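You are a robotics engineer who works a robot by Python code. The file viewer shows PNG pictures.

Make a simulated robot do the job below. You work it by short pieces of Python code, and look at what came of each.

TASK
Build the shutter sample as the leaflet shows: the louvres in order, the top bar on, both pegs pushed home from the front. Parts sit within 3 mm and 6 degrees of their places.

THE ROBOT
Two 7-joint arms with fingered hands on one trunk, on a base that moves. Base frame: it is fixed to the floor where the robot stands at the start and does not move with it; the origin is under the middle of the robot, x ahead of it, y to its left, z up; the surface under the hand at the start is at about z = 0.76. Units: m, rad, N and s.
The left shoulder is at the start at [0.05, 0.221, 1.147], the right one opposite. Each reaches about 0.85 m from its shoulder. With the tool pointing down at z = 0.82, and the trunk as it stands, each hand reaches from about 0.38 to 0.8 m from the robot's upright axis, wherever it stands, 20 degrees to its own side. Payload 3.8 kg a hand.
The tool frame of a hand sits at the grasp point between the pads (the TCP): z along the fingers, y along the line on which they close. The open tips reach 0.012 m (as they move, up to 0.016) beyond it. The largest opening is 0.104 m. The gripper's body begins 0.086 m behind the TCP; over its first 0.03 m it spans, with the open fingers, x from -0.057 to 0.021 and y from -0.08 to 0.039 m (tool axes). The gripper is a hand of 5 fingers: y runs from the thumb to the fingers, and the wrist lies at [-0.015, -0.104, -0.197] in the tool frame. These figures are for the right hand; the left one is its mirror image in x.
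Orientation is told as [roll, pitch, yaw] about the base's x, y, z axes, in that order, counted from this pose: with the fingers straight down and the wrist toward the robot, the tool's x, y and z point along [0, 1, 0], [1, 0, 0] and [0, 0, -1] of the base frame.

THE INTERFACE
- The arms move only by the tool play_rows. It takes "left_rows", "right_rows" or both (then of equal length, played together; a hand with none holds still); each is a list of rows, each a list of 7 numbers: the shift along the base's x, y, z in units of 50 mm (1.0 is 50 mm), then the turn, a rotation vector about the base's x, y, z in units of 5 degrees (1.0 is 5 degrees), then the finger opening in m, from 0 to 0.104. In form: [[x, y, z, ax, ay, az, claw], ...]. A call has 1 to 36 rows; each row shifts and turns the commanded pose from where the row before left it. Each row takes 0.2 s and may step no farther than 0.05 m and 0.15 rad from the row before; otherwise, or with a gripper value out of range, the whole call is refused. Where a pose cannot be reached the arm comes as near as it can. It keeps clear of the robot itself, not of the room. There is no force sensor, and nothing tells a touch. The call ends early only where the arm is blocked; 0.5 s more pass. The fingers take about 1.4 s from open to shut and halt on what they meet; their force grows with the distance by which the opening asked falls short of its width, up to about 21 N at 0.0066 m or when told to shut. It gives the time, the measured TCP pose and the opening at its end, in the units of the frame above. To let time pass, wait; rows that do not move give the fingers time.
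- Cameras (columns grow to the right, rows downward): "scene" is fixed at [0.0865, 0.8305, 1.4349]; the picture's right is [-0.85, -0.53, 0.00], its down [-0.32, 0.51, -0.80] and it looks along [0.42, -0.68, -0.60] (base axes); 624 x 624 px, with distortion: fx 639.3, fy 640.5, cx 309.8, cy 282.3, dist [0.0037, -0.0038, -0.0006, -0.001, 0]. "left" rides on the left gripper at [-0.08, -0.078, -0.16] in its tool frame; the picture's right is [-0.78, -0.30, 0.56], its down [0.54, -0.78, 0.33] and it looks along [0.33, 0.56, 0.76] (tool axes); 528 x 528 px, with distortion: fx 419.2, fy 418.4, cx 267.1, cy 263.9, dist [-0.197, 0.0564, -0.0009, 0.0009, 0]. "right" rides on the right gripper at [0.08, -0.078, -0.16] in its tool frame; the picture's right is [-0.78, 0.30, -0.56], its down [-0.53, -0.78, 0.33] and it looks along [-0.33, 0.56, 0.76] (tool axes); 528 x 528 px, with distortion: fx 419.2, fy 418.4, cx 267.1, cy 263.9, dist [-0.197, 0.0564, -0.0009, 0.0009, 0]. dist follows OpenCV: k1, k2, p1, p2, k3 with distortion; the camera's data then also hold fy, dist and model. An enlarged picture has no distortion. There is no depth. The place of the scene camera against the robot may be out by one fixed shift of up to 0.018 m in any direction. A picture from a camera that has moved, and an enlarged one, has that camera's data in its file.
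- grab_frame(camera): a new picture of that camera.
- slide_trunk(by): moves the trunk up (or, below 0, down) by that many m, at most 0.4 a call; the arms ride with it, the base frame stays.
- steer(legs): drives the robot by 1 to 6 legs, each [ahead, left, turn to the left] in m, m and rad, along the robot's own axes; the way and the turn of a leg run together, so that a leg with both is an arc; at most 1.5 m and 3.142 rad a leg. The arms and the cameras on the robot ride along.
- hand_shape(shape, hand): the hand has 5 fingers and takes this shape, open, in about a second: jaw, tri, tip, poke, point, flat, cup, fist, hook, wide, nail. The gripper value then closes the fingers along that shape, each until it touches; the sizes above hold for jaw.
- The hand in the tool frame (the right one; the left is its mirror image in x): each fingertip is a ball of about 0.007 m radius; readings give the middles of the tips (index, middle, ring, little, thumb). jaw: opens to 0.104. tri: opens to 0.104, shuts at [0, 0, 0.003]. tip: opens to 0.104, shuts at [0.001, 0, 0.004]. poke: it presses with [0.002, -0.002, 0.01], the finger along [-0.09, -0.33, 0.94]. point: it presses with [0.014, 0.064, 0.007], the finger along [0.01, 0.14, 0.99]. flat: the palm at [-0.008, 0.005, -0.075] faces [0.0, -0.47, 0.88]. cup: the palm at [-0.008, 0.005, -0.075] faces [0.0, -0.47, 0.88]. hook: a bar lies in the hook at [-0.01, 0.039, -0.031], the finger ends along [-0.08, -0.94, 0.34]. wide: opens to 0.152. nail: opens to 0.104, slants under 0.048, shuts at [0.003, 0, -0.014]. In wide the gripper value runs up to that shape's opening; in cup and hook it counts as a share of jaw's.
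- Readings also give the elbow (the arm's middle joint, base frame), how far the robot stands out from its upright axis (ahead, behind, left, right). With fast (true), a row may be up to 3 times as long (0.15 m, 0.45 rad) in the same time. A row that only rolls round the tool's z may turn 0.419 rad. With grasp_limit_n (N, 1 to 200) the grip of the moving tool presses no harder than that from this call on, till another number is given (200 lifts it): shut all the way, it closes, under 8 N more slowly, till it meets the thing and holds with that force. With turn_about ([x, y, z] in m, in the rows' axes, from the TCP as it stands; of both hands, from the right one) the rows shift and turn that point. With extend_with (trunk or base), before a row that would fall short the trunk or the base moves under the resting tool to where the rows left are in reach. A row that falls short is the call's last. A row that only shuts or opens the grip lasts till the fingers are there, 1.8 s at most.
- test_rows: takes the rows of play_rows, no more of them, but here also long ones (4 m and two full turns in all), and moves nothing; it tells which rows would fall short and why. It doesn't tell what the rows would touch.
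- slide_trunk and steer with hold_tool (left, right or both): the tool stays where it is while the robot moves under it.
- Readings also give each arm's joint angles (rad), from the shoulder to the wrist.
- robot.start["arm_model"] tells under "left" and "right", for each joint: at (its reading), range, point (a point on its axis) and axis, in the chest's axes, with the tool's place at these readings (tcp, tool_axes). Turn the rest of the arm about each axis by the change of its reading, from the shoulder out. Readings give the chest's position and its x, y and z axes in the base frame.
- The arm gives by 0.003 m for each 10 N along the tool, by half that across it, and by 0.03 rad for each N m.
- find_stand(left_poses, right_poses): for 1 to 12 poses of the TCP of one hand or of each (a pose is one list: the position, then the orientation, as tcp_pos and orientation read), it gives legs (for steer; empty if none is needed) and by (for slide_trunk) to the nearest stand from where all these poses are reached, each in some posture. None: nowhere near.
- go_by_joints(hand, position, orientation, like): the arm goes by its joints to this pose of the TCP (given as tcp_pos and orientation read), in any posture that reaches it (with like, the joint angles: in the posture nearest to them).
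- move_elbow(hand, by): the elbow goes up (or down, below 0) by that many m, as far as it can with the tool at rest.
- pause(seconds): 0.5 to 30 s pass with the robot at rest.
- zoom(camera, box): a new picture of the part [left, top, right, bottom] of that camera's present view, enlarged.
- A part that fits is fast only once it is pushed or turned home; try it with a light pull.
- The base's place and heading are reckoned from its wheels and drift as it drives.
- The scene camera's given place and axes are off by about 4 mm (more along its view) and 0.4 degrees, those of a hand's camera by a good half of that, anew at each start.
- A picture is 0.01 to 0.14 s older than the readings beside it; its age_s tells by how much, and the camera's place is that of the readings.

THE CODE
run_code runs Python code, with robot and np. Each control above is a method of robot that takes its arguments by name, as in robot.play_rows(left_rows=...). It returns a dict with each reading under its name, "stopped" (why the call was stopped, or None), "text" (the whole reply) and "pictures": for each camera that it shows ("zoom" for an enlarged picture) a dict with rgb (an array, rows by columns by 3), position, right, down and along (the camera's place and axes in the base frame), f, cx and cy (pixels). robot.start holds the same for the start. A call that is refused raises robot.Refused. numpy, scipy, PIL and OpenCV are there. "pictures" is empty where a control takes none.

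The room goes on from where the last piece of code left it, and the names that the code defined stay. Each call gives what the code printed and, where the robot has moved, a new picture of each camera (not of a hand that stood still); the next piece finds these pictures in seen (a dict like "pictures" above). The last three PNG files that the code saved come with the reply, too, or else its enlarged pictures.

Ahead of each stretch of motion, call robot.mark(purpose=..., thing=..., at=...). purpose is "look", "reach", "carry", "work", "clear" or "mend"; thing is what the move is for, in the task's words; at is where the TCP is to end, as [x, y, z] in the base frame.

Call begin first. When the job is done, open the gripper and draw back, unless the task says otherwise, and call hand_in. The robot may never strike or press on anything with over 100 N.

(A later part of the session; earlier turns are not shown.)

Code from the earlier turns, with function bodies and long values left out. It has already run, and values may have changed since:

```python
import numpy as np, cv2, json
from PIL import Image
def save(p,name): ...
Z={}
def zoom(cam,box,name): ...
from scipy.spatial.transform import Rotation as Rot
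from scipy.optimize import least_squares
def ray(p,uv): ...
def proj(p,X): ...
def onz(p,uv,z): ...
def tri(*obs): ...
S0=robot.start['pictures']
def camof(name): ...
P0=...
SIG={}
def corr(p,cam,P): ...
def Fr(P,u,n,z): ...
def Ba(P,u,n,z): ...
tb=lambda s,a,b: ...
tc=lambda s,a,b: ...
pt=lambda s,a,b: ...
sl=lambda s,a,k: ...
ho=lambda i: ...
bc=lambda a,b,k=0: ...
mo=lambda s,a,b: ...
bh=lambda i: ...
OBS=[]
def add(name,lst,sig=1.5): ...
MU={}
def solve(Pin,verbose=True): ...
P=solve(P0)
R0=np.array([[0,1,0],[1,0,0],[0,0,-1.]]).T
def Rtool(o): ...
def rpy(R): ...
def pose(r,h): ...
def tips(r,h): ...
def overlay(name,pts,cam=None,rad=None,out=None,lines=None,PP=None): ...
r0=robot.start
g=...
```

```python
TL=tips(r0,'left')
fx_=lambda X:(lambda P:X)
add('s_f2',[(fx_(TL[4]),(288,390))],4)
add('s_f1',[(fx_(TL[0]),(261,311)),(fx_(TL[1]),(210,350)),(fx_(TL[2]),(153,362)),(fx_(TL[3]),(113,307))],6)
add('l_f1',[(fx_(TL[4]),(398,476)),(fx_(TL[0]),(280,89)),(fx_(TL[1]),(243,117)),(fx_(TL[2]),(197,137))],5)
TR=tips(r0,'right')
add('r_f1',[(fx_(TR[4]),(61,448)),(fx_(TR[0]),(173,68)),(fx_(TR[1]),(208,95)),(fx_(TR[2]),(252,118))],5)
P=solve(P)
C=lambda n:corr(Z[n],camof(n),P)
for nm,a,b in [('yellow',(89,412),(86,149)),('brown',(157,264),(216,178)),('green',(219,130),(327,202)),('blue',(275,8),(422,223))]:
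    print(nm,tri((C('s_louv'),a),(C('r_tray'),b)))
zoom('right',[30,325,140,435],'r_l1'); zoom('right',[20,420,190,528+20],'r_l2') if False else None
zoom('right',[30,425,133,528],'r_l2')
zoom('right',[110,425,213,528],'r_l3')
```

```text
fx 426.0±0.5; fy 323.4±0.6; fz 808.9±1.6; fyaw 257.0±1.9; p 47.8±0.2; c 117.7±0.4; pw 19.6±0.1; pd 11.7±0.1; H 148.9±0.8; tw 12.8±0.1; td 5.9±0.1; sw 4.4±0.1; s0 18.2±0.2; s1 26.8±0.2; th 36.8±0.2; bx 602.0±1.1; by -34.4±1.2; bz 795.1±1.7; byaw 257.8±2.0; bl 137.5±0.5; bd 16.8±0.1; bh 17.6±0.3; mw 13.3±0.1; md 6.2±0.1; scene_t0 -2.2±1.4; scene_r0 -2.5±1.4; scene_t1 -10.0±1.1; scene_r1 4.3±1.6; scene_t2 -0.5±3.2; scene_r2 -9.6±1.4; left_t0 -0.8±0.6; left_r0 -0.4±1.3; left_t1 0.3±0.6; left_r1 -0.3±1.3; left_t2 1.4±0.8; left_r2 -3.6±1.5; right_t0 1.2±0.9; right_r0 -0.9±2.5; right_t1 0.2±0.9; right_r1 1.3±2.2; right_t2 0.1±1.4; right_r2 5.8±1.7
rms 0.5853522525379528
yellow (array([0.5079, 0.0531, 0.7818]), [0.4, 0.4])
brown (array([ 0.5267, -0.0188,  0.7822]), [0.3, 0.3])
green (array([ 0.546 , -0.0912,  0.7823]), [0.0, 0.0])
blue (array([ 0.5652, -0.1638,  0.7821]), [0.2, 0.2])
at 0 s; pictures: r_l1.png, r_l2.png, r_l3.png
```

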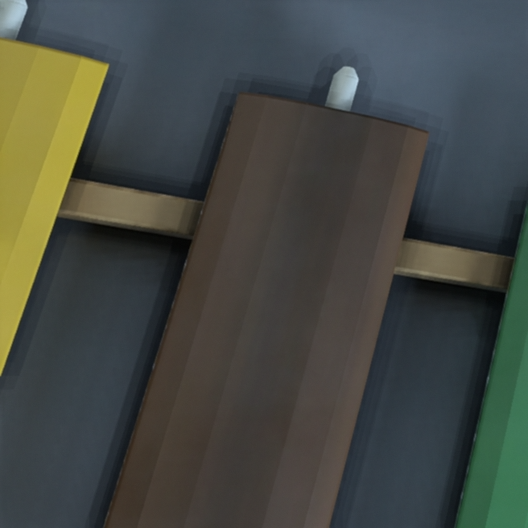

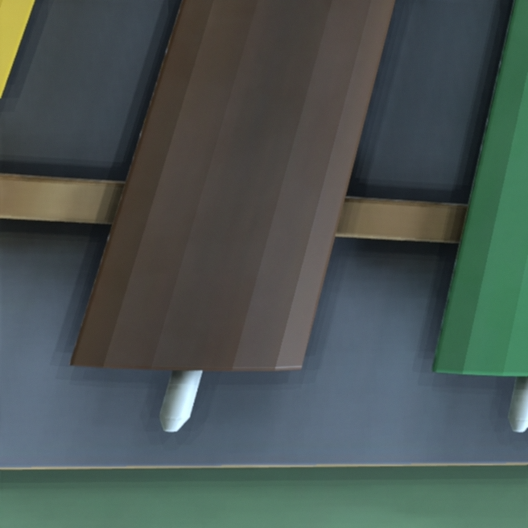

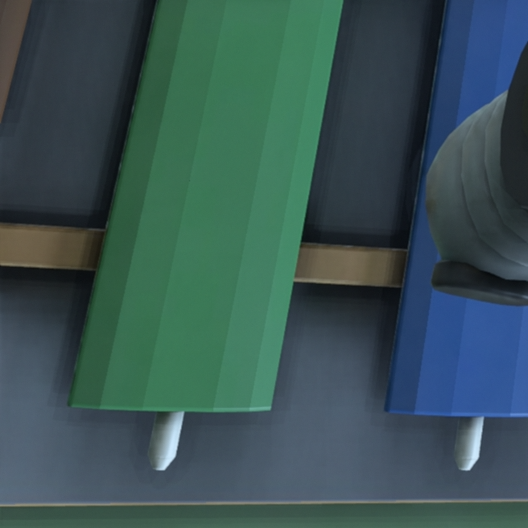

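```python
def toB(X):
    a=P['byaw']; d=np.array(X)-[P['bx'],P['by'],0]; return np.array([-d[0]*np.sin(a)+d[1]*np.cos(a),d[0]*np.cos(a)+d[1]*np.sin(a),d[2]])*1000
zl=0.782
for n,nm,uv,z in [('r_l1','brown far L',(238,95),zl+.001),('r_l1','brown far R',(429,131),zl+.001),('r_l1','brown far tip',(347,67),zl),('r_l2','brown near L',(71,365),zl+.001),('r_l2','brown near R',(303,368),zl+.001),('r_l2','brown near tip',(171,431),zl),
  ('r_l3','green near L',(69,405),zl+.001),('r_l3','green near R',(271,409),zl+.001),('r_l3','green near tip',(159,470),zl),('r_l3','blue near tip',(464,470),zl),('r_l3','blue near L',(386,410),zl+.001),
  ('r_peg','blue far L',(249,227),zl+.001),('r_peg','blue far R',(421,262),zl+.001),('r_peg','blue far tip',(342,195),zl),('r_peg','green far tip',(44,128),zl),('r_peg','green far R',(134,202),zl+.001),
  ('r_barL','yellow far tip',(96,422),zl),('r_barL','yellow far R',(177,484),zl+.001),('r_tray','yellow far L',(33,157),zl+.001),('r_tray','yellow near R',(20,470),zl+.001),
  ('r_l1','rail far a',(140,188),zl-.005),('r_l1','rail far b',(135,220),zl-.005),('r_l2','rail near a',(60,178),zl-.005),('r_l2','rail near b',(55,219),zl-.005),
  ('r_l2','pin L',(166,395),zl),('r_l2','pin R',(197,395),zl)]:
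    X=onz(C(n),uv,z); print(nm,X,toB(X).round(1))
print('tray corner',tri((C('s_tray'),(19,337)),(C('r_barL'),(76,15))))
print('tray corner2',tri((C('s_tray'),(198,38)),(C('r_f1'),(214,175))))
print('louvre corner',tri((C('s_peg'),(287,277)),(C('r_peg'),(421,262))),tri((C('s_peg'),(244,381)),(C('r_peg'),(249,227))))
print('peg head',tri((C('s_peg'),(202,391)),(C('r_peg'),(231,187))),tri((C('s_peg'),(272,399)),(C('r_peg'),(223,256))),tri((C('s_peg'),(187,429)),(C('r_peg'),(162,176))))
print('base corner',tri((C('s_holes'),(593,60)),(C('l_frame'),(486,218))))
```

```text
brown far L [0.509  0.0001 0.783 ] [ 57.  -81.1 783. ]
brown far R [ 0.5217 -0.0439  0.783 ] [ 11.2 -80.1 783. ]
brown far tip [ 0.5268 -0.0185  0.782 ] [ 34.5 -68.6 782. ]
brown near L [ 0.3664 -0.0377  0.783 ] [  56.8 -228.6  783. ]
brown near R [ 0.3783 -0.0821  0.783 ] [  10.9 -228.4  783. ]
brown near tip [ 0.361  -0.0628  0.782 ] [  34.  -240.3  782. ]
green near L [ 0.3856 -0.1097  0.783 ] [ -17.7 -228.5  783. ]
green near R [ 0.3972 -0.1542  0.783 ] [ -63.7 -228.6  783. ]
green near tip [ 0.3799 -0.1351  0.782 ] [ -40.7 -240.4  782. ]
blue near tip [ 0.3989 -0.2072  0.782 ] [-115.4 -240.5  782. ]
blue near L [ 0.4047 -0.1818  0.783 ] [ -92.2 -228.4  783. ]
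blue far L [ 0.5476 -0.1442  0.783 ] [-92.3 -80.5 783. ]
blue far R [ 0.5596 -0.1884  0.783 ] [-138.2  -80.3  783. ]
blue far tip [ 0.5651 -0.1634  0.782 ] [-115.4  -68.6  782. ]
green far tip [ 0.546 -0.091  0.782] [-40.5 -68.5 782. ]
green far R [ 0.5405 -0.1166  0.783 ] [-63.8 -80.4 783. ]
yellow far tip [0.5079 0.0535 0.782 ] [109.  -68.6 782. ]
yellow far R [0.5026 0.0283 0.783 ] [ 86.  -80.1 783. ]
yellow far L [0.491  0.0725 0.783 ] [131.7 -80.1 783. ]
yellow near R [ 0.3591 -0.0097  0.783 ] [  85.7 -228.6  783. ]
rail far a [0.4822 0.0072 0.777 ] [  70.8 -105.2  777. ]
rail far b [0.4755 0.0043 0.777 ] [  69.6 -112.4  777. ]
rail near a [ 0.3956 -0.017   0.777 ] [  69.4 -195.1  777. ]
rail near b [ 0.3885 -0.0205  0.777 ] [  67.8 -202.9  777. ]
pin L [ 0.3664 -0.0583  0.782 ] [  37.  -233.8  782. ]
pin R [ 0.368  -0.0641  0.782 ] [  30.9 -233.8  782. ]
tray corner (array([0.6107, 0.1245, 0.7683]), [0.1, 0.1])
tray corner2 (array([ 0.7123, -0.2592,  0.7693]), [0.7, 0.7])
louvre corner (array([ 0.5596, -0.1883,  0.7833]), [0.1, 0.1]) (array([ 0.5476, -0.1443,  0.7829]), [0.1, 0.1])
peg head (array([ 0.554 , -0.1368,  0.7821]), [0.1, 0.1]) (array([ 0.5391, -0.1411,  0.7828]), [0.1, 0.1]) (array([ 0.5487, -0.1202,  0.7828]), [0.1, 0.1])
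base corner (array([0.416 , 0.1673, 0.7784]), [0.4, 0.4])
at 0 s; pictures: none, as the robot has not moved
```

```python
AM=robot.start['arm_model']
CH=dict(p=np.array(r0['chest position']),R=np.array(r0['chest axes']).T)
def fk(h,q,allp=False):
    m=AM[h]; T=np.eye(4); pts=[]
    for i in range(7):
        a=np.array(m['axis'][i]);a=a/np.linalg.norm(a);c=np.array(m['point'][i])
        pts.append(CH['p']+CH['R']@(T[:3,:3]@c+T[:3,3]))
        Rr=Rot.from_rotvec(a*(q[i]-m['at'][i])).as_matrix(); Ti=np.eye(4);Ti[:3,:3]=Rr;Ti[:3,3]=c-Rr@c
        T=T@Ti
    p=CH['p']+CH['R']@(T[:3,:3]@np.array(m['tcp'])+T[:3,3]); R=CH['R']@T[:3,:3]@np.array(m['tool_axes']).T
    return (p,R,pts) if allp else (p,R)
for h in ['left','right']:
    p,R,pts=fk(h,AM[h]['at'],True); print(p,rpy(R),pts[3],pts[5])
def ik(h,p,R,q0,w=0.02):
    rg=np.array(AM[h]['range']); q0=np.clip(q0,rg[:,0]+1e-3,rg[:,1]-1e-3)
    def f(q):
        pp,RR=fk(h,q); mid=(q-rg.mean(1))/(rg[:,1]-rg[:,0])*2
        return np.r_[(pp-p)*10,Rot.from_matrix(RR@R.T).as_rotvec()*3,w*(q-q0),0.02*mid**5]
    s=least_squares(f,q0,bounds=(rg[:,0],rg[:,1])); return s.x,np.linalg.norm(s.fun[:6])
Rz=lambda d:Rot.from_euler('z',d,degrees=True).as_matrix()
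YAW=np.degrees(0.2575)
LU=dict(yellow=0.1088,brown=0.0341,green=-0.0406,blue=-0.1153)
def lcen(c):
    X=Ba(P,LU[c],-0.1544,0); X[2]=0.782; return X
Rg=Rz(YAW+90)@R0; Ri=Rz(YAW)@R0
qR0=np.array(AM['right']['at']);qL0=np.array(AM['left']['at'])
for c in LU:
    q=qR0
    for t in np.linspace(0.2,1,5):
        q,e=ik('right',np.array(r0['right_tcp_pos'])*(1-t)+t*lcen(c),Rz((YAW+90)*t)@R0,q)
    print(c,lcen(c),q,round(e,3),fk('right',q,True)[2][3])
    if c=='brown': qg=q
for i in range(4):
    q,e=ik('left',ho(i)(P)+[0,0,0.132],Ri,qL0); print(i,ho(i)(P),q,round(e,3),fk('left',q,True)[2][3])
    if i==1: qi=q
print(np.array(AM['right']['range']).T)
```

```text
[0.4202 0.2683 1.1007] [-0.0002  0.0007  0.001 ] [0.1711 0.4775 1.0749] [0.3158 0.2832 1.298 ]
[ 0.485  -0.0562  1.0634] [0.     0.0001 0.0001] [ 0.3058 -0.3664  1.1352] [ 0.3805 -0.0713  1.2608]
yellow [0.4249 0.0315 0.782 ] [ 2.0609  0.1304 -2.5656  1.6388 -2.8623 -0.4294 -1.9573] 0.224 [ 0.3329 -0.2443  1.224 ]
brown [ 0.444  -0.0408  0.782 ] [ 1.992   0.3425 -2.5656  1.6392 -2.8623 -0.4637 -2.144 ] 0.606 [ 0.3268 -0.3053  1.2012]
green [ 0.463 -0.113  0.782] [ 2.0128  0.5761 -2.5656  1.9693 -2.2201  0.0487 -3.002 ] 1.246 [ 0.3    -0.3679  1.199 ]
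blue [ 0.4821 -0.1852  0.782 ] [ 1.7518  0.5451 -2.5656  1.1366 -2.8623 -0.975  -2.3399] 1.152 [ 0.3092 -0.36    1.1331]
0 [0.4442 0.254  0.8089] [ 0.6279  1.1601 -0.4548  2.3706  0.7603 -1.6078  1.1083] 0.0 [0.134  0.4825 1.0463]
1 [0.432  0.3002 0.8089] [ 0.5857  1.5316 -0.4694  2.3876  0.9406 -1.2973  1.1722] 0.001 [0.0849 0.5112 1.1364]
2 [0.4199 0.3465 0.8089] [ 0.0135  0.9191  0.325   2.3757  0.7354 -1.6324  0.6576] 0.001 [0.0566 0.4579 0.9757]
3 [0.4077 0.3928 0.8089] [-0.0539  0.7914  0.5151  2.3355  0.749  -1.6482  0.4437] 0.001 [0.0378 0.4379 0.9513]
[[-1.1519 -0.4014 -2.5656  0.0349 -2.8623 -2.0071 -3.002 ]
 [ 2.9671  2.5656  2.5656  2.5133  2.8623  2.0071  3.002 ]]
at 0 s; pictures: none, as the robot has not moved
```

```python
import time
class Arm:
    def __init__(s,h):
        m=AM[h]; s.h=h; s.a=np.array(m['axis'],float); s.a/=np.linalg.norm(s.a,axis=1)[:,None]; s.c=np.array(m['point']); s.at=np.array(m['at']); s.rg=np.array(m['range'])
        s.K=np.array([[[0,-a[2],a[1]],[a[2],0,-a[0]],[-a[1],a[0],0]] for a in s.a]); s.K2=s.K@s.K
        s.tcp=np.array(m['tcp']); U,_,Vt=np.linalg.svd(np.array(m['tool_axes']).T); s.Rt=U@Vt
    def fk(s,q):
        R=CH['R'].copy(); t=CH['p'].copy(); pts=np.zeros((7,3)); ax=np.zeros((7,3)); d=q-s.at
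        for i in range(7):
            pts[i]=R@s.c[i]+t; ax[i]=R@s.a[i]
            Rr=np.eye(3)+np.sin(d[i])*s.K[i]+(1-np.cos(d[i]))*s.K2[i]
            R=R@Rr; t=pts[i]-R@s.c[i]
        return R@s.tcp+t,R@s.Rt,pts,ax
    def ik(s,p,R,q0,it=60,ns=0.05):
        q=np.array(q0,float); lo,hi=s.rg[:,0]+0.02,s.rg[:,1]-0.02
        for k in range(it):
            pp,RR,pts,ax=s.fk(q)
            e=np.r_[p-pp,0.3*cv2.Rodrigues(R@RR.T)[0].ravel()]
            if np.linalg.norm(e)<2e-4 and k>2: break
            J=np.vstack([np.cross(ax,pp-pts).T,0.3*ax.T])
            mid=(q-s.rg.mean(1))/(s.rg[:,1]-s.rg[:,0])*2
            W=np.ones(7)
            for _ in range(2):
                Jw=J*W; Ji=(Jw.T@np.linalg.inv(Jw@Jw.T+1e-4*np.eye(6)))*W[:,None]
                dq=Ji@e+(np.eye(7)-Ji@J)@(-ns*mid**7*W)*(k<it-10)
                bad=((q+dq<lo)|(q+dq>hi))&(W>0)
                if not bad.any(): break
                W[bad]=0
            n=np.abs(dq).max(); dq*=min(1,0.3/max(n,1e-9)); q=np.clip(q+dq,lo,hi)
        return q,np.linalg.norm(e)
    def margin(s,q): return np.minimum(q-s.rg[:,0],s.rg[:,1]-q).min()
ARM={h:Arm(h) for h in ['left','right']}
rng=np.random.default_rng(0)
def allsol(h,p,R,n=60):
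    A=ARM[h]; out=[]
    for i in range(n):
        q,e=A.ik(p,R,rng.uniform(A.rg[:,0],A.rg[:,1]),it=80)
        if e<1e-3: out.append(q)
    return sorted(out,key=lambda q:-A.margin(q))
t=time.time()
for h,yw in [('right',YAW+90),('right',YAW-90),('left',YAW-90)]:
    print(h,yw)
    for q in allsol(h,lcen('green'),Rz(yw)@R0,40)[:10]: print(q.round(2),round(ARM[h].margin(q),2),ARM[h].fk(q)[2][3].round(2))
print(time.time()-t)
```

```text
right 104.75366322461869
[ 0.98  0.73 -1.04  1.56 -1.49  1.3   1.91] 0.71 [ 0.23 -0.4   1.  ]
[ 0.93  0.71 -0.98  1.56 -1.53  1.34  1.91] 0.67 [ 0.23 -0.39  0.99]
[ 1.64  0.77 -1.96  1.56 -0.91  0.9   1.73] 0.61 [ 0.28 -0.4   1.12]
[ 0.75  0.58 -0.69  1.56 -1.73  1.51  1.9 ] 0.5 [ 0.22 -0.37  0.95]
[ 0.64  0.43 -0.47  1.55  1.23 -1.67 -1.28] 0.34 [ 0.2  -0.33  0.92]
[ 0.55  0.21 -0.23  1.56 -2.17  1.86  1.76] 0.15 [ 0.19 -0.28  0.9 ]
right -75.24633677538131
[ 1.9   0.21 -2.28  1.69 -1.7   1.48 -0.36] 0.28 [ 0.34 -0.26  1.18]
[ 1.91  0.2  -2.3   1.69 -1.69  1.47 -0.36] 0.27 [ 0.34 -0.26  1.19]
[ 1.47  0.42 -1.78  1.69 -2.14  1.87 -0.5 ] 0.14 [ 0.32 -0.31  1.07]
[ 0.32 -0.3  -0.37  1.69  2.22  1.93 -1.75] 0.08 [ 0.13 -0.13  0.88]
[ 0.33 -0.29 -0.37  1.69 -0.91 -1.93  1.39] 0.08 [ 0.13 -0.13  0.88]
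[ 0.33 -0.29 -0.37  1.69 -0.91 -1.93  1.39] 0.07 [ 0.13 -0.13  0.88]
[ 0.31 -0.33 -0.34  1.69 -0.95 -1.9   1.37] 0.07 [ 0.12 -0.12  0.88]
[ 0.31 -0.34 -0.34  1.69 -0.96 -1.9   1.37] 0.06 [ 0.12 -0.12  0.88]
[ 0.31 -0.35 -0.33  1.69  2.17  1.89 -1.78] 0.06 [ 0.12 -0.11  0.88]
[ 0.3  -0.36 -0.32  1.69 -0.99 -1.88  1.35] 0.04 [ 0.12 -0.11  0.89]
left -75.24633677538131
[ 1.37  0.33 -1.64  1.52  1.32 -0.74 -0.11] 0.73 [0.32 0.29 1.05]
[ 1.02  0.28 -1.21  1.52  1.06 -1.02 -0.26] 0.68 [0.28 0.27 0.97]
[ 1.63  0.27 -1.96  1.52  1.54 -0.51 -0.06] 0.61 [0.34 0.27 1.11]
[ 0.8   0.16 -0.93  1.52  0.86 -1.2  -0.4 ] 0.56 [0.24 0.24 0.93]
[ 0.71  0.09 -0.81  1.52  0.77 -1.28 -0.47] 0.49 [0.23 0.22 0.91]
[ 0.49 -0.21 -0.47  1.52  0.43 -1.46 -0.75] 0.19 [0.17 0.14 0.89]
[ 1.96  0.04 -2.39  1.52 -0.84  0.18  2.72] 0.18 [0.34 0.21 1.2 ]
[ 1.93  0.07 -2.35  1.52 -0.99  0.21  2.84] 0.16 [0.34 0.22 1.19]
[ 1.96  0.03 -2.4   1.52 -0.77  0.17  2.67] 0.16 [0.34 0.21 1.2 ]
[ 0.46 -0.29 -0.4   1.52  0.35 -1.49 -0.82] 0.11 [0.16 0.13 0.89]
5.363651990890503
at 0 s; pictures: none, as the robot has not moved
```

```python
def slerpR(Ra,Rb,t): return Rot.from_rotvec(Rot.from_matrix(Rb@Ra.T).as_rotvec()*t).as_matrix()@Ra
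def track(h,q,poses,n=8):
    A=ARM[h]; p0,Ra=A.fk(q)[:2]; Q=[q]; emax=0
    for p,R in poses:
        for t in np.linspace(0,1,n+1)[1:]:
            q,e=A.ik(p0+(p-p0)*t,slerpR(Ra,R,t),q,it=15); Q.append(q); emax=max(emax,e)
        p0,Ra=p,R
    Q=np.array(Q); return Q,emax
def handover(pos,phi,tilt):
    # pos: louvre centre; phi: heading of right fingers; tilt: right fingers below horizontal
    a=np.radians(phi);t=np.radians(tilt)
    z=np.array([np.cos(a)*np.cos(t),np.sin(a)*np.cos(t),-np.sin(t)]); x=np.array([np.cos(a)*np.sin(t),np.sin(a)*np.sin(t),np.cos(t)]); y=np.cross(z,x)
    RR=np.c_[x,y,z]; RL=np.c_[np.cross(-z,-x),-z,-x]
    return (np.array(pos),RR),(np.array(pos)+x*0.058,RL)
qA,_=ARM['right'].ik(lcen('brown'),Rg,[0.98,0.73,-1.04,1.56,-1.49,1.3,1.91])
qB,_=ARM['right'].ik(lcen('brown'),Rg,[0.98,0.73,-1.04,1.56,1.65,-1.3,-1.23])
qI,_=ARM['left'].ik(ho(1)(P)+[0,0,0.16],Ri,qL0)
print(qA,qB,qI)
res=[]
for pos in [(0.44,0.05,0.93),(0.5,0.08,0.95)]:
  for phi in [90,110,130,150]:
    for tilt in [0,20,40]:
        (pr,RR),(pl,RL)=handover(pos,phi,tilt)
        QA,eA=track('right',qA,[(pr,RR)]);QB,eB=track('right',qB,[(pr,RR)]);QL,eL=track('left',qI,[(pl,RL)])
        f=lambda h,Q,e:f"{Q[-1].round(1)} m{min(ARM[h].margin(q) for q in Q):.2f} e{e:.3f}"
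        print(pos,phi,tilt,'A',f('right',QA,eA),'| B',f('right',QB,eB)[-12:],QB[-1][4:].round(1),'| L',f('left',QL,eL), 'rot',np.degrees(Rot.from_matrix(RR@Rg.T).magnitude()).round(),np.degrees(Rot.from_matrix(RL@Ri.T).magnitude()).round())
```

```text
[ 0.9914  0.6127 -1.107   1.6077 -1.5858  1.2412  2.075 ] [ 0.9906  0.6117 -1.1051  1.6069  1.5549 -1.2426 -1.0667] [ 0.312   1.2864 -0.0304  2.3862  0.9171 -1.5421  1.0079]
(0.44, 0.05, 0.93) 90 0 A [ 0.4  0.8 -0.9  2.  -0.6 -0.   2.9] m0.06 e0.000 | B m0.47 e0.000 [2.1 0.1 0.1] | L [ 1.1  0.6 -0.7  1.9  1.5 -1.6 -0.5] m0.13 e0.000 rot 129.0 105.0
(0.44, 0.05, 0.93) 90 20 A [ 1.4  0.9 -1.8  2.2 -0.3 -0.4  2.9] m0.06 e0.000 | B m0.33 e0.000 [ 0.6 -0.6  1.4] | L [ 0.8  0.7 -0.5  1.9  1.8 -1.4 -0.8] m0.11 e0.000 rot 120.0 106.0
(0.44, 0.05, 0.93) 90 40 A [ 2.1  0.7 -2.3  2.2  0.1 -0.6  2.9] m0.08 e0.000 | B m0.26 e0.000 [ 0.5 -1.   1.5] | L [ 0.5  0.7 -0.3  1.9  2.  -1.3 -1.1] m0.09 e0.000 rot 113.0 110.0
(0.44, 0.05, 0.93) 110 0 A [ 0.7  0.8 -1.1  1.8 -0.5  0.4  2.9] m0.11 e0.000 | B m0.65 e0.000 [ 2.2 -0.5  0.1] | L [ 1.   0.6 -0.7  2.   1.3 -1.5 -0.1] m0.12 e0.000 rot 117.0 85.0
(0.44, 0.05, 0.93) 110 20 A [ 1.4  0.9 -1.7  2.  -0.3  0.1  2.9] m0.03 e0.000 | B m0.56 e0.000 [ 1.6 -0.5  0.6] | L [ 0.7  0.9 -0.4  2.2  1.5 -1.1 -0.4] m0.08 e0.000 rot 106.0 87.0
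(0.44, 0.05, 0.93) 110 40 A [ 2.1  0.7 -2.3  2.1 -0.1 -0.1  2.9] m0.13 e0.000 | B m0.45 e0.000 [ 1.1 -0.8  1. ] | L [ 0.3  0.9 -0.2  2.2  1.9 -0.8 -0.8] m0.03 e0.000 rot 96.0 92.0
(0.44, 0.05, 0.93) 130 0 A [ 0.9  0.6 -1.1  1.5 -0.5  0.9  3. ] m0.05 e0.000 | B m0.58 e0.000 [ 2.3 -1.   0. ] | L [ 1.   0.7 -0.7  2.2  1.1 -1.5  0.3] m0.12 e0.000 rot 107.0 65.0
(0.44, 0.05, 0.93) 130 20 A [ 1.3  0.8 -1.5  1.6 -0.5  0.7  2.9] m0.04 e0.000 | B m0.73 e0.000 [ 2.  -0.9  0.2] | L [ 0.6  0.9 -0.5  2.4  1.1 -1.1  0.2] m0.02 e0.000 rot 92.0 67.0
(0.44, 0.05, 0.93) 130 40 A [ 1.9  0.7 -2.1  1.8 -0.3  0.4  2.9] m0.10 e0.000 | B m0.72 e0.000 [ 1.7 -0.9  0.4] | L [ 0.1  1.2 -0.2  2.5  1.  -0.4  0.1] m0.04 e0.029 rot 80.0 75.0
(0.44, 0.05, 0.93) 150 0 A [ 1.1  0.4 -1.2  1.1 -0.5  1.3  2.9] m0.07 e0.000 | B m0.44 e0.000 [ 2.3 -1.4 -0.1] | L [ 1.1  0.6 -0.8  2.2  0.9 -1.6  0.6] m0.11 e0.000 rot 98.0 45.0
(0.44, 0.05, 0.93) 150 20 A [ 1.2  0.5 -1.3  1.3 -0.7  1.2  2.9] m0.07 e0.000 | B m0.58 e0.000 [ 2.1 -1.3 -0.1] | L [ 0.7  0.8 -0.6  2.5  0.6 -1.3  0.6] m0.03 e0.018 rot 82.0 49.0
(0.44, 0.05, 0.93) 150 40 A [ 1.4  0.6 -1.5  1.5 -0.8  1.   3. ] m0.04 e0.000 | B m0.68 e0.000 [ 1.9 -1.3 -0. ] | L [ 0.3  1.  -0.5  2.5  0.1 -0.6  0.8] m0.04 e0.058 rot 66.0 59.0
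(0.5, 0.08, 0.95) 90 0 A [ 0.7  0.7 -1.1  1.9 -0.4 -0.1  2.8] m0.10 e0.000 | B m0.65 e0.000 [2.1 0.1 0.4] | L [ 1.2  0.5 -0.7  1.6  1.6 -1.7 -0.7] m0.13 e0.000 rot 129.0 105.0
(0.5, 0.08, 0.95) 90 20 A [ 1.5  0.8 -1.8  2.  -0.2 -0.4  2.9] m0.04 e0.000 | B m0.53 e0.000 [ 0.7 -0.6  1.4] | L [ 1.   0.7 -0.5  1.6  1.8 -1.5 -0.9] m0.13 e0.000 rot 120.0 106.0
(0.5, 0.08, 0.95) 90 40 A [ 2.1  0.5 -2.3  2.   0.2 -0.5  2.9] m0.06 e0.000 | B m0.50 e0.000 [ 0.6 -1.   1.4] | L [ 0.8  0.7 -0.3  1.6  2.  -1.4 -1.1] m0.12 e0.000 rot 113.0 110.0
(0.5, 0.08, 0.95) 110 0 A [ 1.   0.6 -1.2  1.6 -0.3  0.4  2.8] m0.12 e0.000 | B m0.71 e0.000 [ 2.1 -0.6  0.2] | L [ 1.1  0.6 -0.7  1.8  1.4 -1.6 -0.3] m0.13 e0.000 rot 117.0 85.0
(0.5, 0.08, 0.95) 110 20 A [ 1.5  0.7 -1.7  1.7 -0.3  0.2  2.9] m0.05 e0.000 | B m0.76 e0.000 [ 1.7 -0.6  0.6] | L [ 0.8  0.8 -0.4  1.9  1.6 -1.2 -0.5] m0.12 e0.000 rot 106.0 87.0
(0.5, 0.08, 0.95) 110 40 A [ 2.1  0.5 -2.3  1.8  0.   0.   2.9] m0.05 e0.000 | B m0.70 e0.000 [ 1.2 -0.8  0.9] | L [ 0.5  0.8 -0.2  2.   1.9 -1.  -0.9] m0.10 e0.000 rot 96.0 92.0
(0.5, 0.08, 0.95) 130 0 A [ 1.1  0.5 -1.2  1.2 -0.4  0.9  2.9] m0.05 e0.000 | B m0.61 e0.000 [ 2.2 -1.1  0. ] | L [ 1.1  0.6 -0.7  1.9  1.2 -1.5  0.1] m0.13 e0.000 rot 107.0 65.0
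(0.5, 0.08, 0.95) 130 20 A [ 1.4  0.5 -1.5  1.4 -0.5  0.8  3. ] m0.03 e0.000 | B m0.70 e0.000 [ 2.  -1.   0.1] | L [ 0.7  0.9 -0.5  2.2  1.2 -1.1 -0. ] m0.11 e0.000 rot 92.0 67.0
(0.5, 0.08, 0.95) 130 40 A [ 1.8  0.5 -2.   1.5 -0.4  0.5  2.9] m0.04 e0.000 | B m0.76 e0.000 [ 1.7 -1.   0.3] | L [ 0.3  1.2 -0.3  2.3  1.4 -0.4 -0.2] m0.04 e0.000 rot 80.0 75.0
(0.5, 0.08, 0.95) 150 0 A [ 1.2  0.  -0.9  0.5 -0.8  1.6  2.9] m0.06 e0.000 | B m0.31 e0.000 [ 2.3 -1.6 -0.2] | L [ 1.1  0.6 -0.7  2.   1.  -1.6  0.5] m0.13 e0.000 rot 98.0 45.0
(0.5, 0.08, 0.95) 150 20 A [ 1.2  0.2 -1.   0.8 -1.   1.4  3. ] m0.04 e0.000 | B m0.51 e0.000 [ 2.1 -1.5 -0.2] | L [ 0.8  0.9 -0.6  2.3  0.8 -1.2  0.5] m0.09 e0.000 rot 82.0 49.0
(0.5, 0.08, 0.95) 150 40 A [ 1.4  0.3 -1.3  1.1 -0.9  1.2  2.9] m0.06 e0.000 | B m0.64 e0.000 [ 1.9 -1.3 -0.1] | L [ 0.3  1.  -0.4  2.5  0.3 -0.7  0.7] m0.02 e0.017 rot 66.0 59.0
at 0 s; pictures: none, as the robot has not moved
```

```python
pre=lcen('brown')+[0,0,0.11]
qpre,e=ARM['right'].ik(pre,Rg,qB); print(qpre,e)
for t in np.linspace(0,1,11):
    p,R,pts,_=ARM['right'].fk(qR0+(qpre-qR0)*t); print(round(t,1),p.round(3),R[:,2].round(2),pts[5].round(2),(p+R@[0.08,-0.078,-0.16]).round(2))
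def rows_between(p0,Ra,seq):
    rows=[]
    for p,R,g in seq:
        rows.append(list((p-p0)/0.05)+list(np.degrees(Rot.from_matrix(R@Ra.T).as_rotvec())/5)+[float(g)]); p0,Ra=p,R
    return [[float(x) for x in r] for r in rows]
pr,RR=pose(r0,'right')
seq=[(pr+(pre-pr)*t,slerpR(RR,Rg,t),0.06) for t in np.linspace(0,1,15)[1:]]
t=robot.test_rows(right_rows=rows_between(pr,RR,seq)); print(t['text'])
```

```text
[ 1.1394  0.6427 -1.0219  1.7363  1.65   -1.3953 -0.8963] 1.2769566089140465e-06
0.0 [ 0.485 -0.056  1.063] [-0.  0. -1.] [ 0.38 -0.07  1.26] [0.41 0.02 1.22]
0.1 [0.428 0.029 1.054] [-0.33  0.36 -0.87] [ 0.39 -0.08  1.25] [0.4  0.03 1.25]
0.2 [0.374 0.094 1.1  ] [-0.6   0.63 -0.48] [ 0.41 -0.08  1.23] [0.42 0.02 1.27]
0.3 [0.362 0.125 1.185] [-0.65  0.76  0.08] [ 0.42 -0.09  1.22] [ 0.46 -0.01  1.28]
0.4 [0.409 0.12  1.264] [-0.37  0.71  0.59] [ 0.43 -0.09  1.2 ] [ 0.51 -0.05  1.26]
0.5 [0.501 0.088 1.293] [0.13 0.54 0.83] [ 0.44 -0.1   1.19] [ 0.55 -0.08  1.2 ]
0.6 [0.597 0.046 1.25 ] [0.66 0.32 0.68] [ 0.46 -0.11  1.17] [ 0.55 -0.1   1.13]
0.7 [0.651 0.008 1.147] [0.97 0.14 0.2 ] [ 0.46 -0.11  1.15] [ 0.52 -0.11  1.06]
0.8 [ 0.636 -0.015  1.023] [ 0.92  0.04 -0.39] [ 0.47 -0.12  1.13] [ 0.47 -0.11  1.03]
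0.9 [ 0.557 -0.027  0.927] [ 0.54  0.02 -0.84] [ 0.48 -0.13  1.11] [ 0.42 -0.12  1.03]
1.0 [ 0.444 -0.041  0.892] [ 0.  0. -1.] [ 0.49 -0.14  1.09] [ 0.39 -0.14  1.05]
right hand would fall short: row 9, 10, 11, 12, 13, 14 (row 9: joint 7 at its end (1 is at the shoulder); short by 0.012 m and 0.122 rad; another posture of the arm reaches the last pose; with extend_with the robot looks for a place from which the rows are in reach)
right fingertips at the last pose, as now bent (base frame): [[0.424, 0.014, 0.889], [0.44, 0.019, 0.888], [0.456, 0.023, 0.892], [0.471, 0.025, 0.911], [0.459, -0.098, 0.89]]
at 0 s; pictures: scene
```

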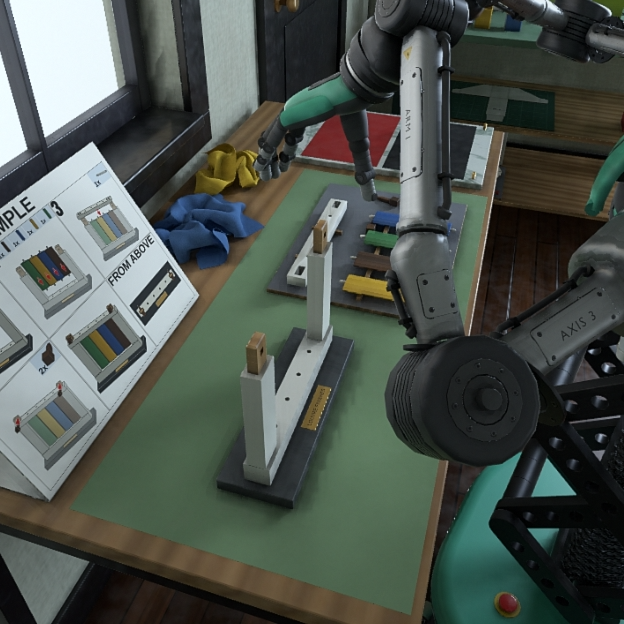

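```python
L=lambda a:[float(x) for x in a]
pre=lcen('brown')+[0,0,0.11]
robot.mark(purpose='reach',thing='brown louvre',at=L(lcen('brown')))
try:
    r=robot.go_by_joints(hand='right',position=L(pre),orientation=L(rpy(Rg)),like=L(qpre)); print(r['text'])
except robot.Refused as e: print('refused',e)
```

```text
time: 4.9
left_tcp_pos: [0.4201, 0.2688, 1.0991]
left_orientation: [0.001, 0.001, 0.0]
left_opening: 0.1035
left_shape: jaw
left_fingertips: [[-0.0061, 0.0575, 0.0039], [0.0103, 0.0592, 0.0042], [0.0283, 0.0601, 0.0005], [0.0427, 0.0565, -0.0187], [0.0, -0.059, 0.0023]]
left_joint angles: [0.96, 1.098, -0.178, 2.29, 1.22, -1.883, 0.749]
left_elbow: [0.1706, 0.4789, 1.0731]
right_tcp_pos: [0.4449, -0.0409, 0.8912]
right_orientation: [-0.002, 0.0, 1.827]
right_opening: 0.104
right_shape: jaw
right_fingertips: [[0.0062, 0.0586, 0.003], [-0.0109, 0.0592, 0.0044], [-0.0283, 0.0597, 0.0], [-0.0429, 0.057, -0.019], [-0.0002, -0.0592, 0.0021]]
right_joint angles: [1.114, 0.635, -0.99, 1.74, 1.63, -1.414, -0.895]
right_elbow: [0.2638, -0.3767, 1.02]
trunk travel left (down, up): [-0.225, 0.231]
robot x, y, heading: [0.0039, 0.0033, 0.002]
stands out: [0.541, 0.316, 0.559, 0.453]
chest position: [0.0111, -0.0011, 1.1532]
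chest axes: [[0.99, 0.0, -0.1408], [0.0, 1.0, -0.0001], [0.1408, 0.0001, 0.99]]
at 5 s; pictures: scene, right
```

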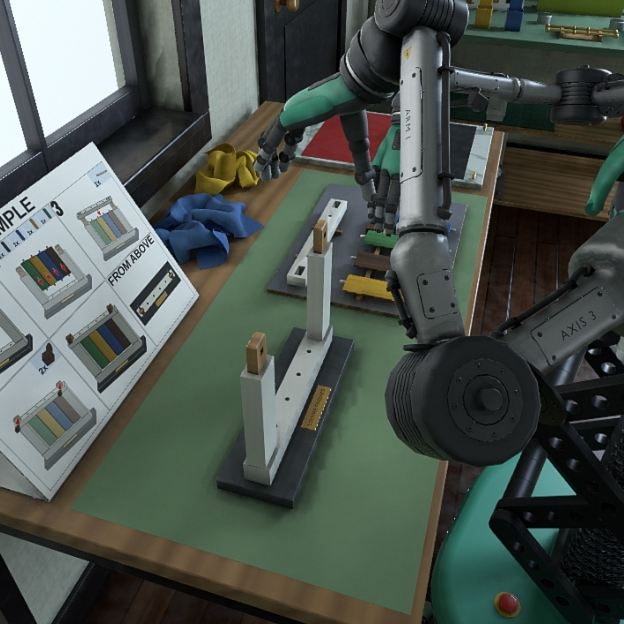

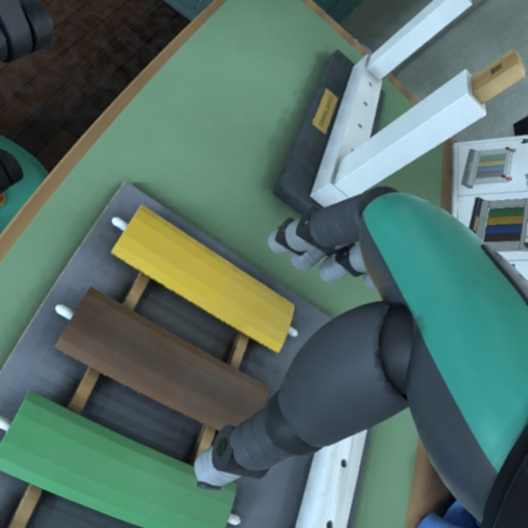

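```python
r1=r
print({k:v for k,v in seen['right'].items() if k!='rgb'})
zoom('right',[40,180,320,460],'r2_louv')
zoom('right',[305,50,405,150],'r2_holes')
zoom('right',[428,35,528,135],'r2_ten')
def lc(c,du,dn,dz=0):
    X=Ba(P,LU[c]+du,-0.1544+dn,0); X[2]=0.782+dz; return X
overlay('r2_louv',[lc(c,a*0.023,b*0.074,0.001) for c in LU for a in(-1,1) for b in (-1,1)]+[lc(c,0,b*0.086) for c in LU for b in (-1,1)])
overlay('r2_holes',[ho(i)(P) for i in range(4)])
overlay('r2_ten',[f(-1,a,b)(P) for f in (tb,tc,pt) for a in(-1,1) for b in (-1,1)]+[sl(-1,a,k)(P) for a in (-1,1) for k in (0,1)])
```

```text
{'position': array([ 0.3845, -0.1369,  1.0491]), 'right': array([0.6758, 0.4806, 0.559 ]), 'down': array([ 0.7134, -0.6169, -0.3322]), 'along': array([ 0.1852,  0.6233, -0.7597]), 'f': 419.2, 'cx': 267.1, 'cy': 263.9, 'fy': 418.4, 'dist': array([-0.197 ,  0.0564, -0.0009,  0.0009,  0.    ]), 'model': 'radial', 'age_s': 0.04}
at 5 s; pictures: r2_louv_o.png, r2_holes_o.png, r2_ten_o.png
```

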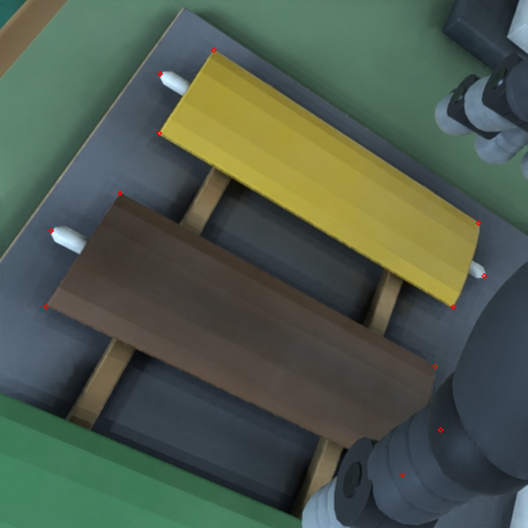

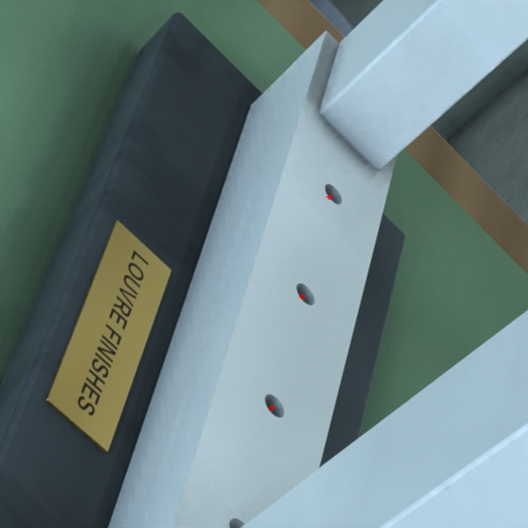

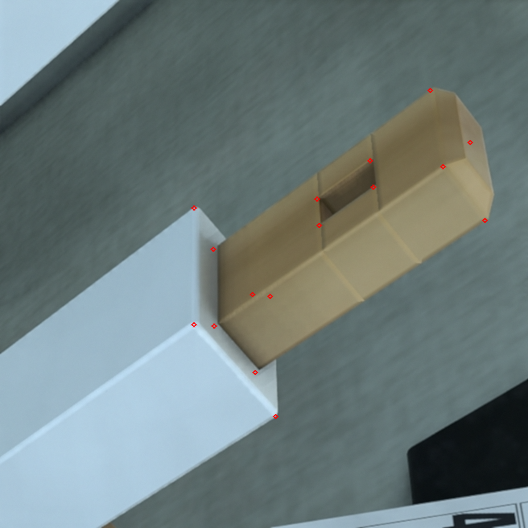

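```python
zoom('right',[420,135,528,243],'r2_leaf')
zoom('scene',[0,330,90,420],'leaf4')
zoom('scene',[0,400,104,504],'leaf4b')
```

```text
at 5 s; pictures: r2_leaf.png, leaf4.png, leaf4b.png
```

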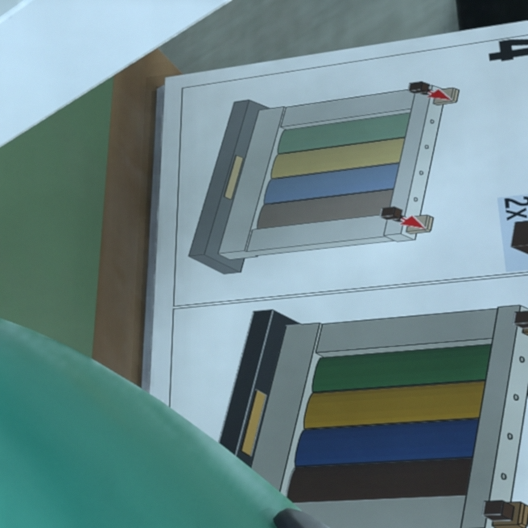

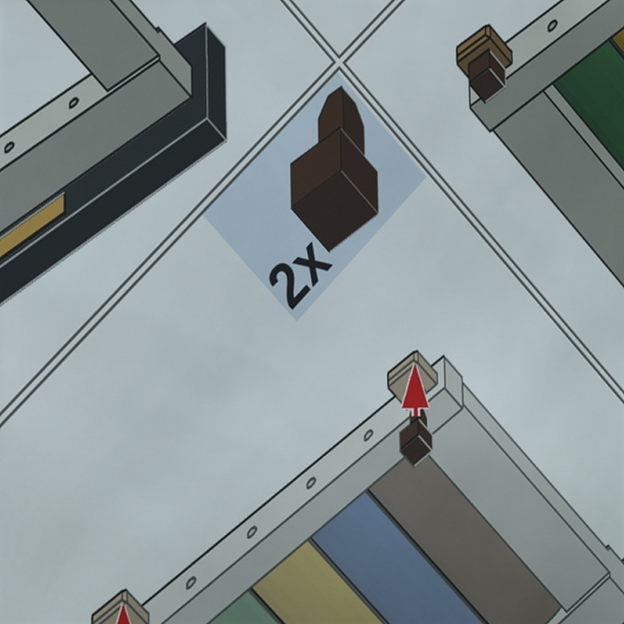

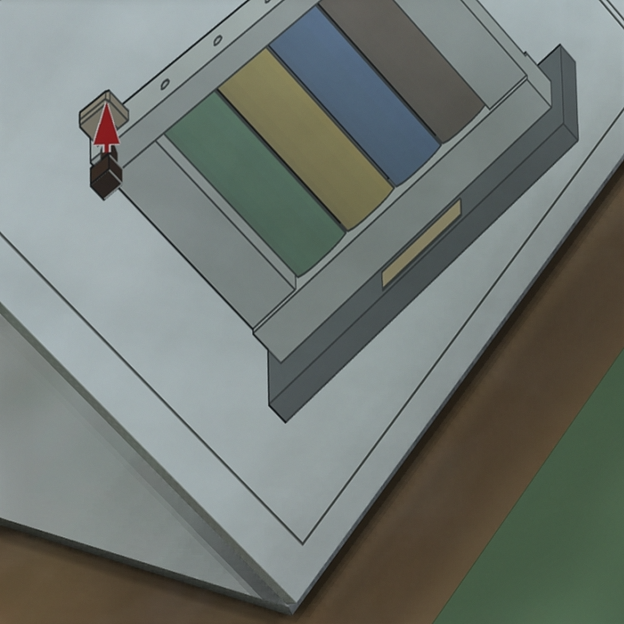

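```python
SHOT={}
def shot(name,sid):
    SHOT[name]=sid
    for i in range(3):
        for k,s in (('t',0.0006),('r',0.0012)):
            key=f'{sid}_{k}{i}'
            if key not in P: P[key]=0.; SIG[key]=s
_corr=corr
def camc(name,PP=None):
    PP=PP or P; c=_corr(Z[name],camof(name),PP)
    if name in SHOT: c=_corr(c,SHOT[name],PP)
    return c
C=camc
def solve(Pin,verbose=True):
    keys=list(Pin); names=sorted(set(o[0] for o in OBS)); G={n:[o for o in OBS if o[0]==n] for n in names}
    def res(x):
        PP=dict(zip(keys,x)); r=[]
        for n in names:
            c=camc(n,PP); X=np.array([o[1](PP) for o in G[n]])
            r.append(((proj(c,X)-np.array([o[2] for o in G[n]]))/np.array([o[3] for o in G[n]])[:,None]).ravel())
        r.append([(PP[k]-MU.get(k,0))/s for k,s in SIG.items()])
        return np.concatenate(r)
    s=least_squares(res,[Pin[k] for k in keys],x_scale=0.001,loss='soft_l1',f_scale=2,max_nfev=15)
    PP=dict(zip(keys,s.x)); cov=np.linalg.pinv(s.jac.T@s.jac); sd=dict(zip(keys,np.sqrt(np.diag(cov))))
    if verbose:
        print('; '.join(f'{k} {PP[k]*1000:.1f}±{sd[k]*1000:.1f}' for k in keys))
        r=res(s.x)[:2*len(OBS)].reshape(-1,2); print('rms',np.sqrt((r**2).mean()))
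        for o,e in zip([o for n in names for o in G[n]],r):
            if np.linalg.norm(e)>2.5: print(o[0],o[2],e*o[3])
    return PP
def overlay(name,pts,rad=None,out=None,lines=None,c=None):
    z=Z[name]; c=c or camc(name); im=z['rgb'].astype(np.uint8).copy()
    for X in pts:
        uv=proj(c,X)[0]; d=(np.array(X)-c['position'])@c['along']
        if d<=0 or np.abs(uv).max()>5000: continue
        rr=rad*c['f']/d if rad else 2
        cv2.circle(im,(int(uv[0]*16),int(uv[1]*16)),int(rr*16),(255,0,0),1,cv2.LINE_AA,4)
    for a,b in (lines or []):
        uv=proj(c,[a,b])
        if np.abs(uv).max()>20000: continue
        cv2.line(im,tuple((uv[0]*16).astype(int).tolist()),tuple((uv[1]*16).astype(int).tolist()),(255,0,255),1,cv2.LINE_AA,4)
    Image.fromarray(im).save(out or name+'_o.png')
for n in ['l_tenR','l_tenL','l_holes']: shot(n,'L0')
for n in ['r_barL','r_barR','r_l1','r_l2','r_l3','r_peg']: shot(n,'R0')
for n in ['r2_louv','r2_holes','r2_ten']: shot(n,'R1')
P.update(ln=-0.1544,lu=0.0341,lp=0.0747,lz=-0.013,ll=0.074,lw=0.023,lt=0.086)
LI=dict(yellow=1,brown=0,green=-1,blue=-2)
lo=lambda c,a,b:(lambda P:Ba(P,P['lu']+LI[c]*P['lp']+a*P['lw'],P['ln']+b*P['ll'],P['lz']+0.001))
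lp=lambda c,b:(lambda P:Ba(P,P['lu']+LI[c]*P['lp'],P['ln']+b*P['lt'],P['lz']))
add('r2_holes',[(ho(3),(333,194)),(ho(2),(305.5,294.5)),(ho(1),(274.5,405.5))],0.8)
add('r2_ten',[(pt(-1,1,-1),(197,206)),(pt(-1,-1,-1),(197,324)),(pt(-1,-1,1),(278,416)),(tb(-1,-1,-1),(218,323)),(tb(-1,-1,1),(259,370)),(tb(-1,1,-1),(217,246)),(sl(-1,1,0),(320,196)),(sl(-1,-1,0),(322,222)),(sl(-1,1,1),(374,159)),(sl(-1,-1,1),(377,185))],1.5)
add('r2_louv',[(lo('yellow',1,-1),(215,51)),(lo('yellow',-1,-1),(161,134)),(lo('yellow',1,1),(479,224)),(lo('yellow',-1,1),(453,307)),(lo('brown',1,-1),(121,195)),(lo('brown',-1,-1),(48,307)),(lp('yellow',-1),(161,76)),(lp('brown',-1),(52,233))],1.5)
add('r_l1',[(lo('brown',1,1),(238,95)),(lo('brown',-1,1),(429,131)),(lp('brown',1),(347,67))],1.5)
add('r_l2',[(lo('brown',1,-1),(71,365)),(lo('brown',-1,-1),(303,368)),(lp('brown',-1),(171,431))],1.5)
add('r_l3',[(lo('green',1,-1),(69,405)),(lo('green',-1,-1),(271,409)),(lp('green',-1),(159,470)),(lp('blue',-1),(464,470))],1.5)
add('r_peg',[(lo('blue',1,1),(249,227)),(lo('blue',-1,1),(421,262)),(lp('blue',1),(342,195)),(lp('green',1),(44,128))],1.5)
add('s_louv',[(lp('yellow',1),(89,412)),(lp('brown',1),(157,264)),(lp('green',1),(219,130)),(lp('blue',1),(275,8))],1.5)
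add('s_peg',[(lo('blue',-1,1),(287,277)),(lo('blue',1,1),(244,381))],1.5)
P=solve(P)
def lcen(c): return Ba(P,P['lu']+LI[c]*P['lp'],P['ln'],P['lz'])
for c in LI: print(c,lcen(c))
robot.mark(purpose='reach',thing='brown louvre',at=L(lcen('brown')))
r=robot.hand_shape(shape='tri',hand='left'); print(r['text'])
```

```text
fx 425.8±0.6; fy 323.7±0.7; fz 809.2±0.9; fyaw 257.5±1.7; p 47.8±0.1; c 117.7±0.3; pw 19.6±0.1; pd 11.6±0.1; H 148.8±0.5; tw 12.8±0.1; td 5.9±0.1; sw 4.4±0.1; s0 18.2±0.1; s1 26.8±0.1; th 36.8±0.2; bx 602.4±0.6; by -34.5±0.7; bz 794.8±0.9; byaw 258.1±1.8; bl 137.5±0.3; bd 16.8±0.1; bh 17.7±0.3; mw 13.3±0.1; md 6.2±0.1; scene_t0 -1.9±1.3; scene_r0 -2.4±0.8; scene_t1 -9.9±0.8; scene_r1 3.8±1.4; scene_t2 -0.8±2.4; scene_r2 -9.7±1.3; left_t0 -0.8±0.6; left_r0 -0.5±1.5; left_t1 0.3±0.6; left_r1 -0.4±1.4; left_t2 1.3±0.8; left_r2 -3.5±1.7; right_t0 1.2±0.6; right_r0 -1.4±1.6; right_t1 -0.0±0.6; right_r1 0.5±1.5; right_t2 0.3±0.7; right_r2 5.4±1.6; L0_t0 -0.2±0.5; L0_r0 -0.2±1.1; L0_t1 0.1±0.5; L0_r1 -0.2±1.1; L0_t2 0.0±0.6; L0_r2 -0.5±1.2; R0_t0 0.1±0.5; R0_r0 0.3±1.1; R0_t1 -0.1±0.5; R0_r1 0.7±1.1; R0_t2 0.3±0.6; R0_r2 0.4±1.0; R1_t0 0.0±0.5; R1_r0 -0.3±1.0; R1_t1 -0.2±0.5; R1_r1 -0.5±1.1; R1_t2 -0.3±0.5; R1_r2 0.3±1.0; ln -154.5±0.4; lu 34.1±0.2; lp 74.7±0.2; lz -12.9±0.3; ll 74.0±0.2; lw 22.9±0.1; lt 85.9±0.2
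rms 0.5554254517108791
yellow [0.4253 0.0312 0.7819]
brown [ 0.4443 -0.041   0.7819]
green [ 0.4634 -0.1132  0.7819]
blue [ 0.4825 -0.1854  0.7819]
time: 5.8
left_tcp_pos: [0.42, 0.2687, 1.0991]
left_orientation: [0.001, 0.001, 0.0]
left_opening: 0.102
left_shape: tri
left_fingertips: [[-0.0087, 0.0585, 0.0031], [0.0093, 0.0582, 0.0039], [0.0252, -0.0073, -0.0497], [0.0374, -0.009, -0.0558], [0.0, -0.059, 0.0023]]
left_joint angles: [0.96, 1.098, -0.178, 2.29, 1.22, -1.883, 0.749]
left_elbow: [0.1706, 0.4789, 1.0731]
right_tcp_pos: [0.4452, -0.0407, 0.8915]
right_orientation: [-0.004, 0.0, 1.827]
right_opening: 0.104
right_shape: jaw
right_fingertips: [[0.0062, 0.0586, 0.003], [-0.0109, 0.0592, 0.0044], [-0.0283, 0.0597, 0.0], [-0.0429, 0.057, -0.019], [-0.0002, -0.0592, 0.0021]]
right_joint angles: [1.114, 0.635, -0.99, 1.74, 1.628, -1.412, -0.895]
right_elbow: [0.2638, -0.3767, 1.02]
trunk travel left (down, up): [-0.225, 0.231]
robot x, y, heading: [0.0039, 0.0033, 0.002]
stands out: [0.541, 0.316, 0.559, 0.453]
chest position: [0.011, -0.0011, 1.1532]
chest axes: [[0.9901, 0.0, -0.1407], [0.0, 1.0, -0.0001], [0.1407, 0.0001, 0.9901]]
at 6 s; pictures: scene
```

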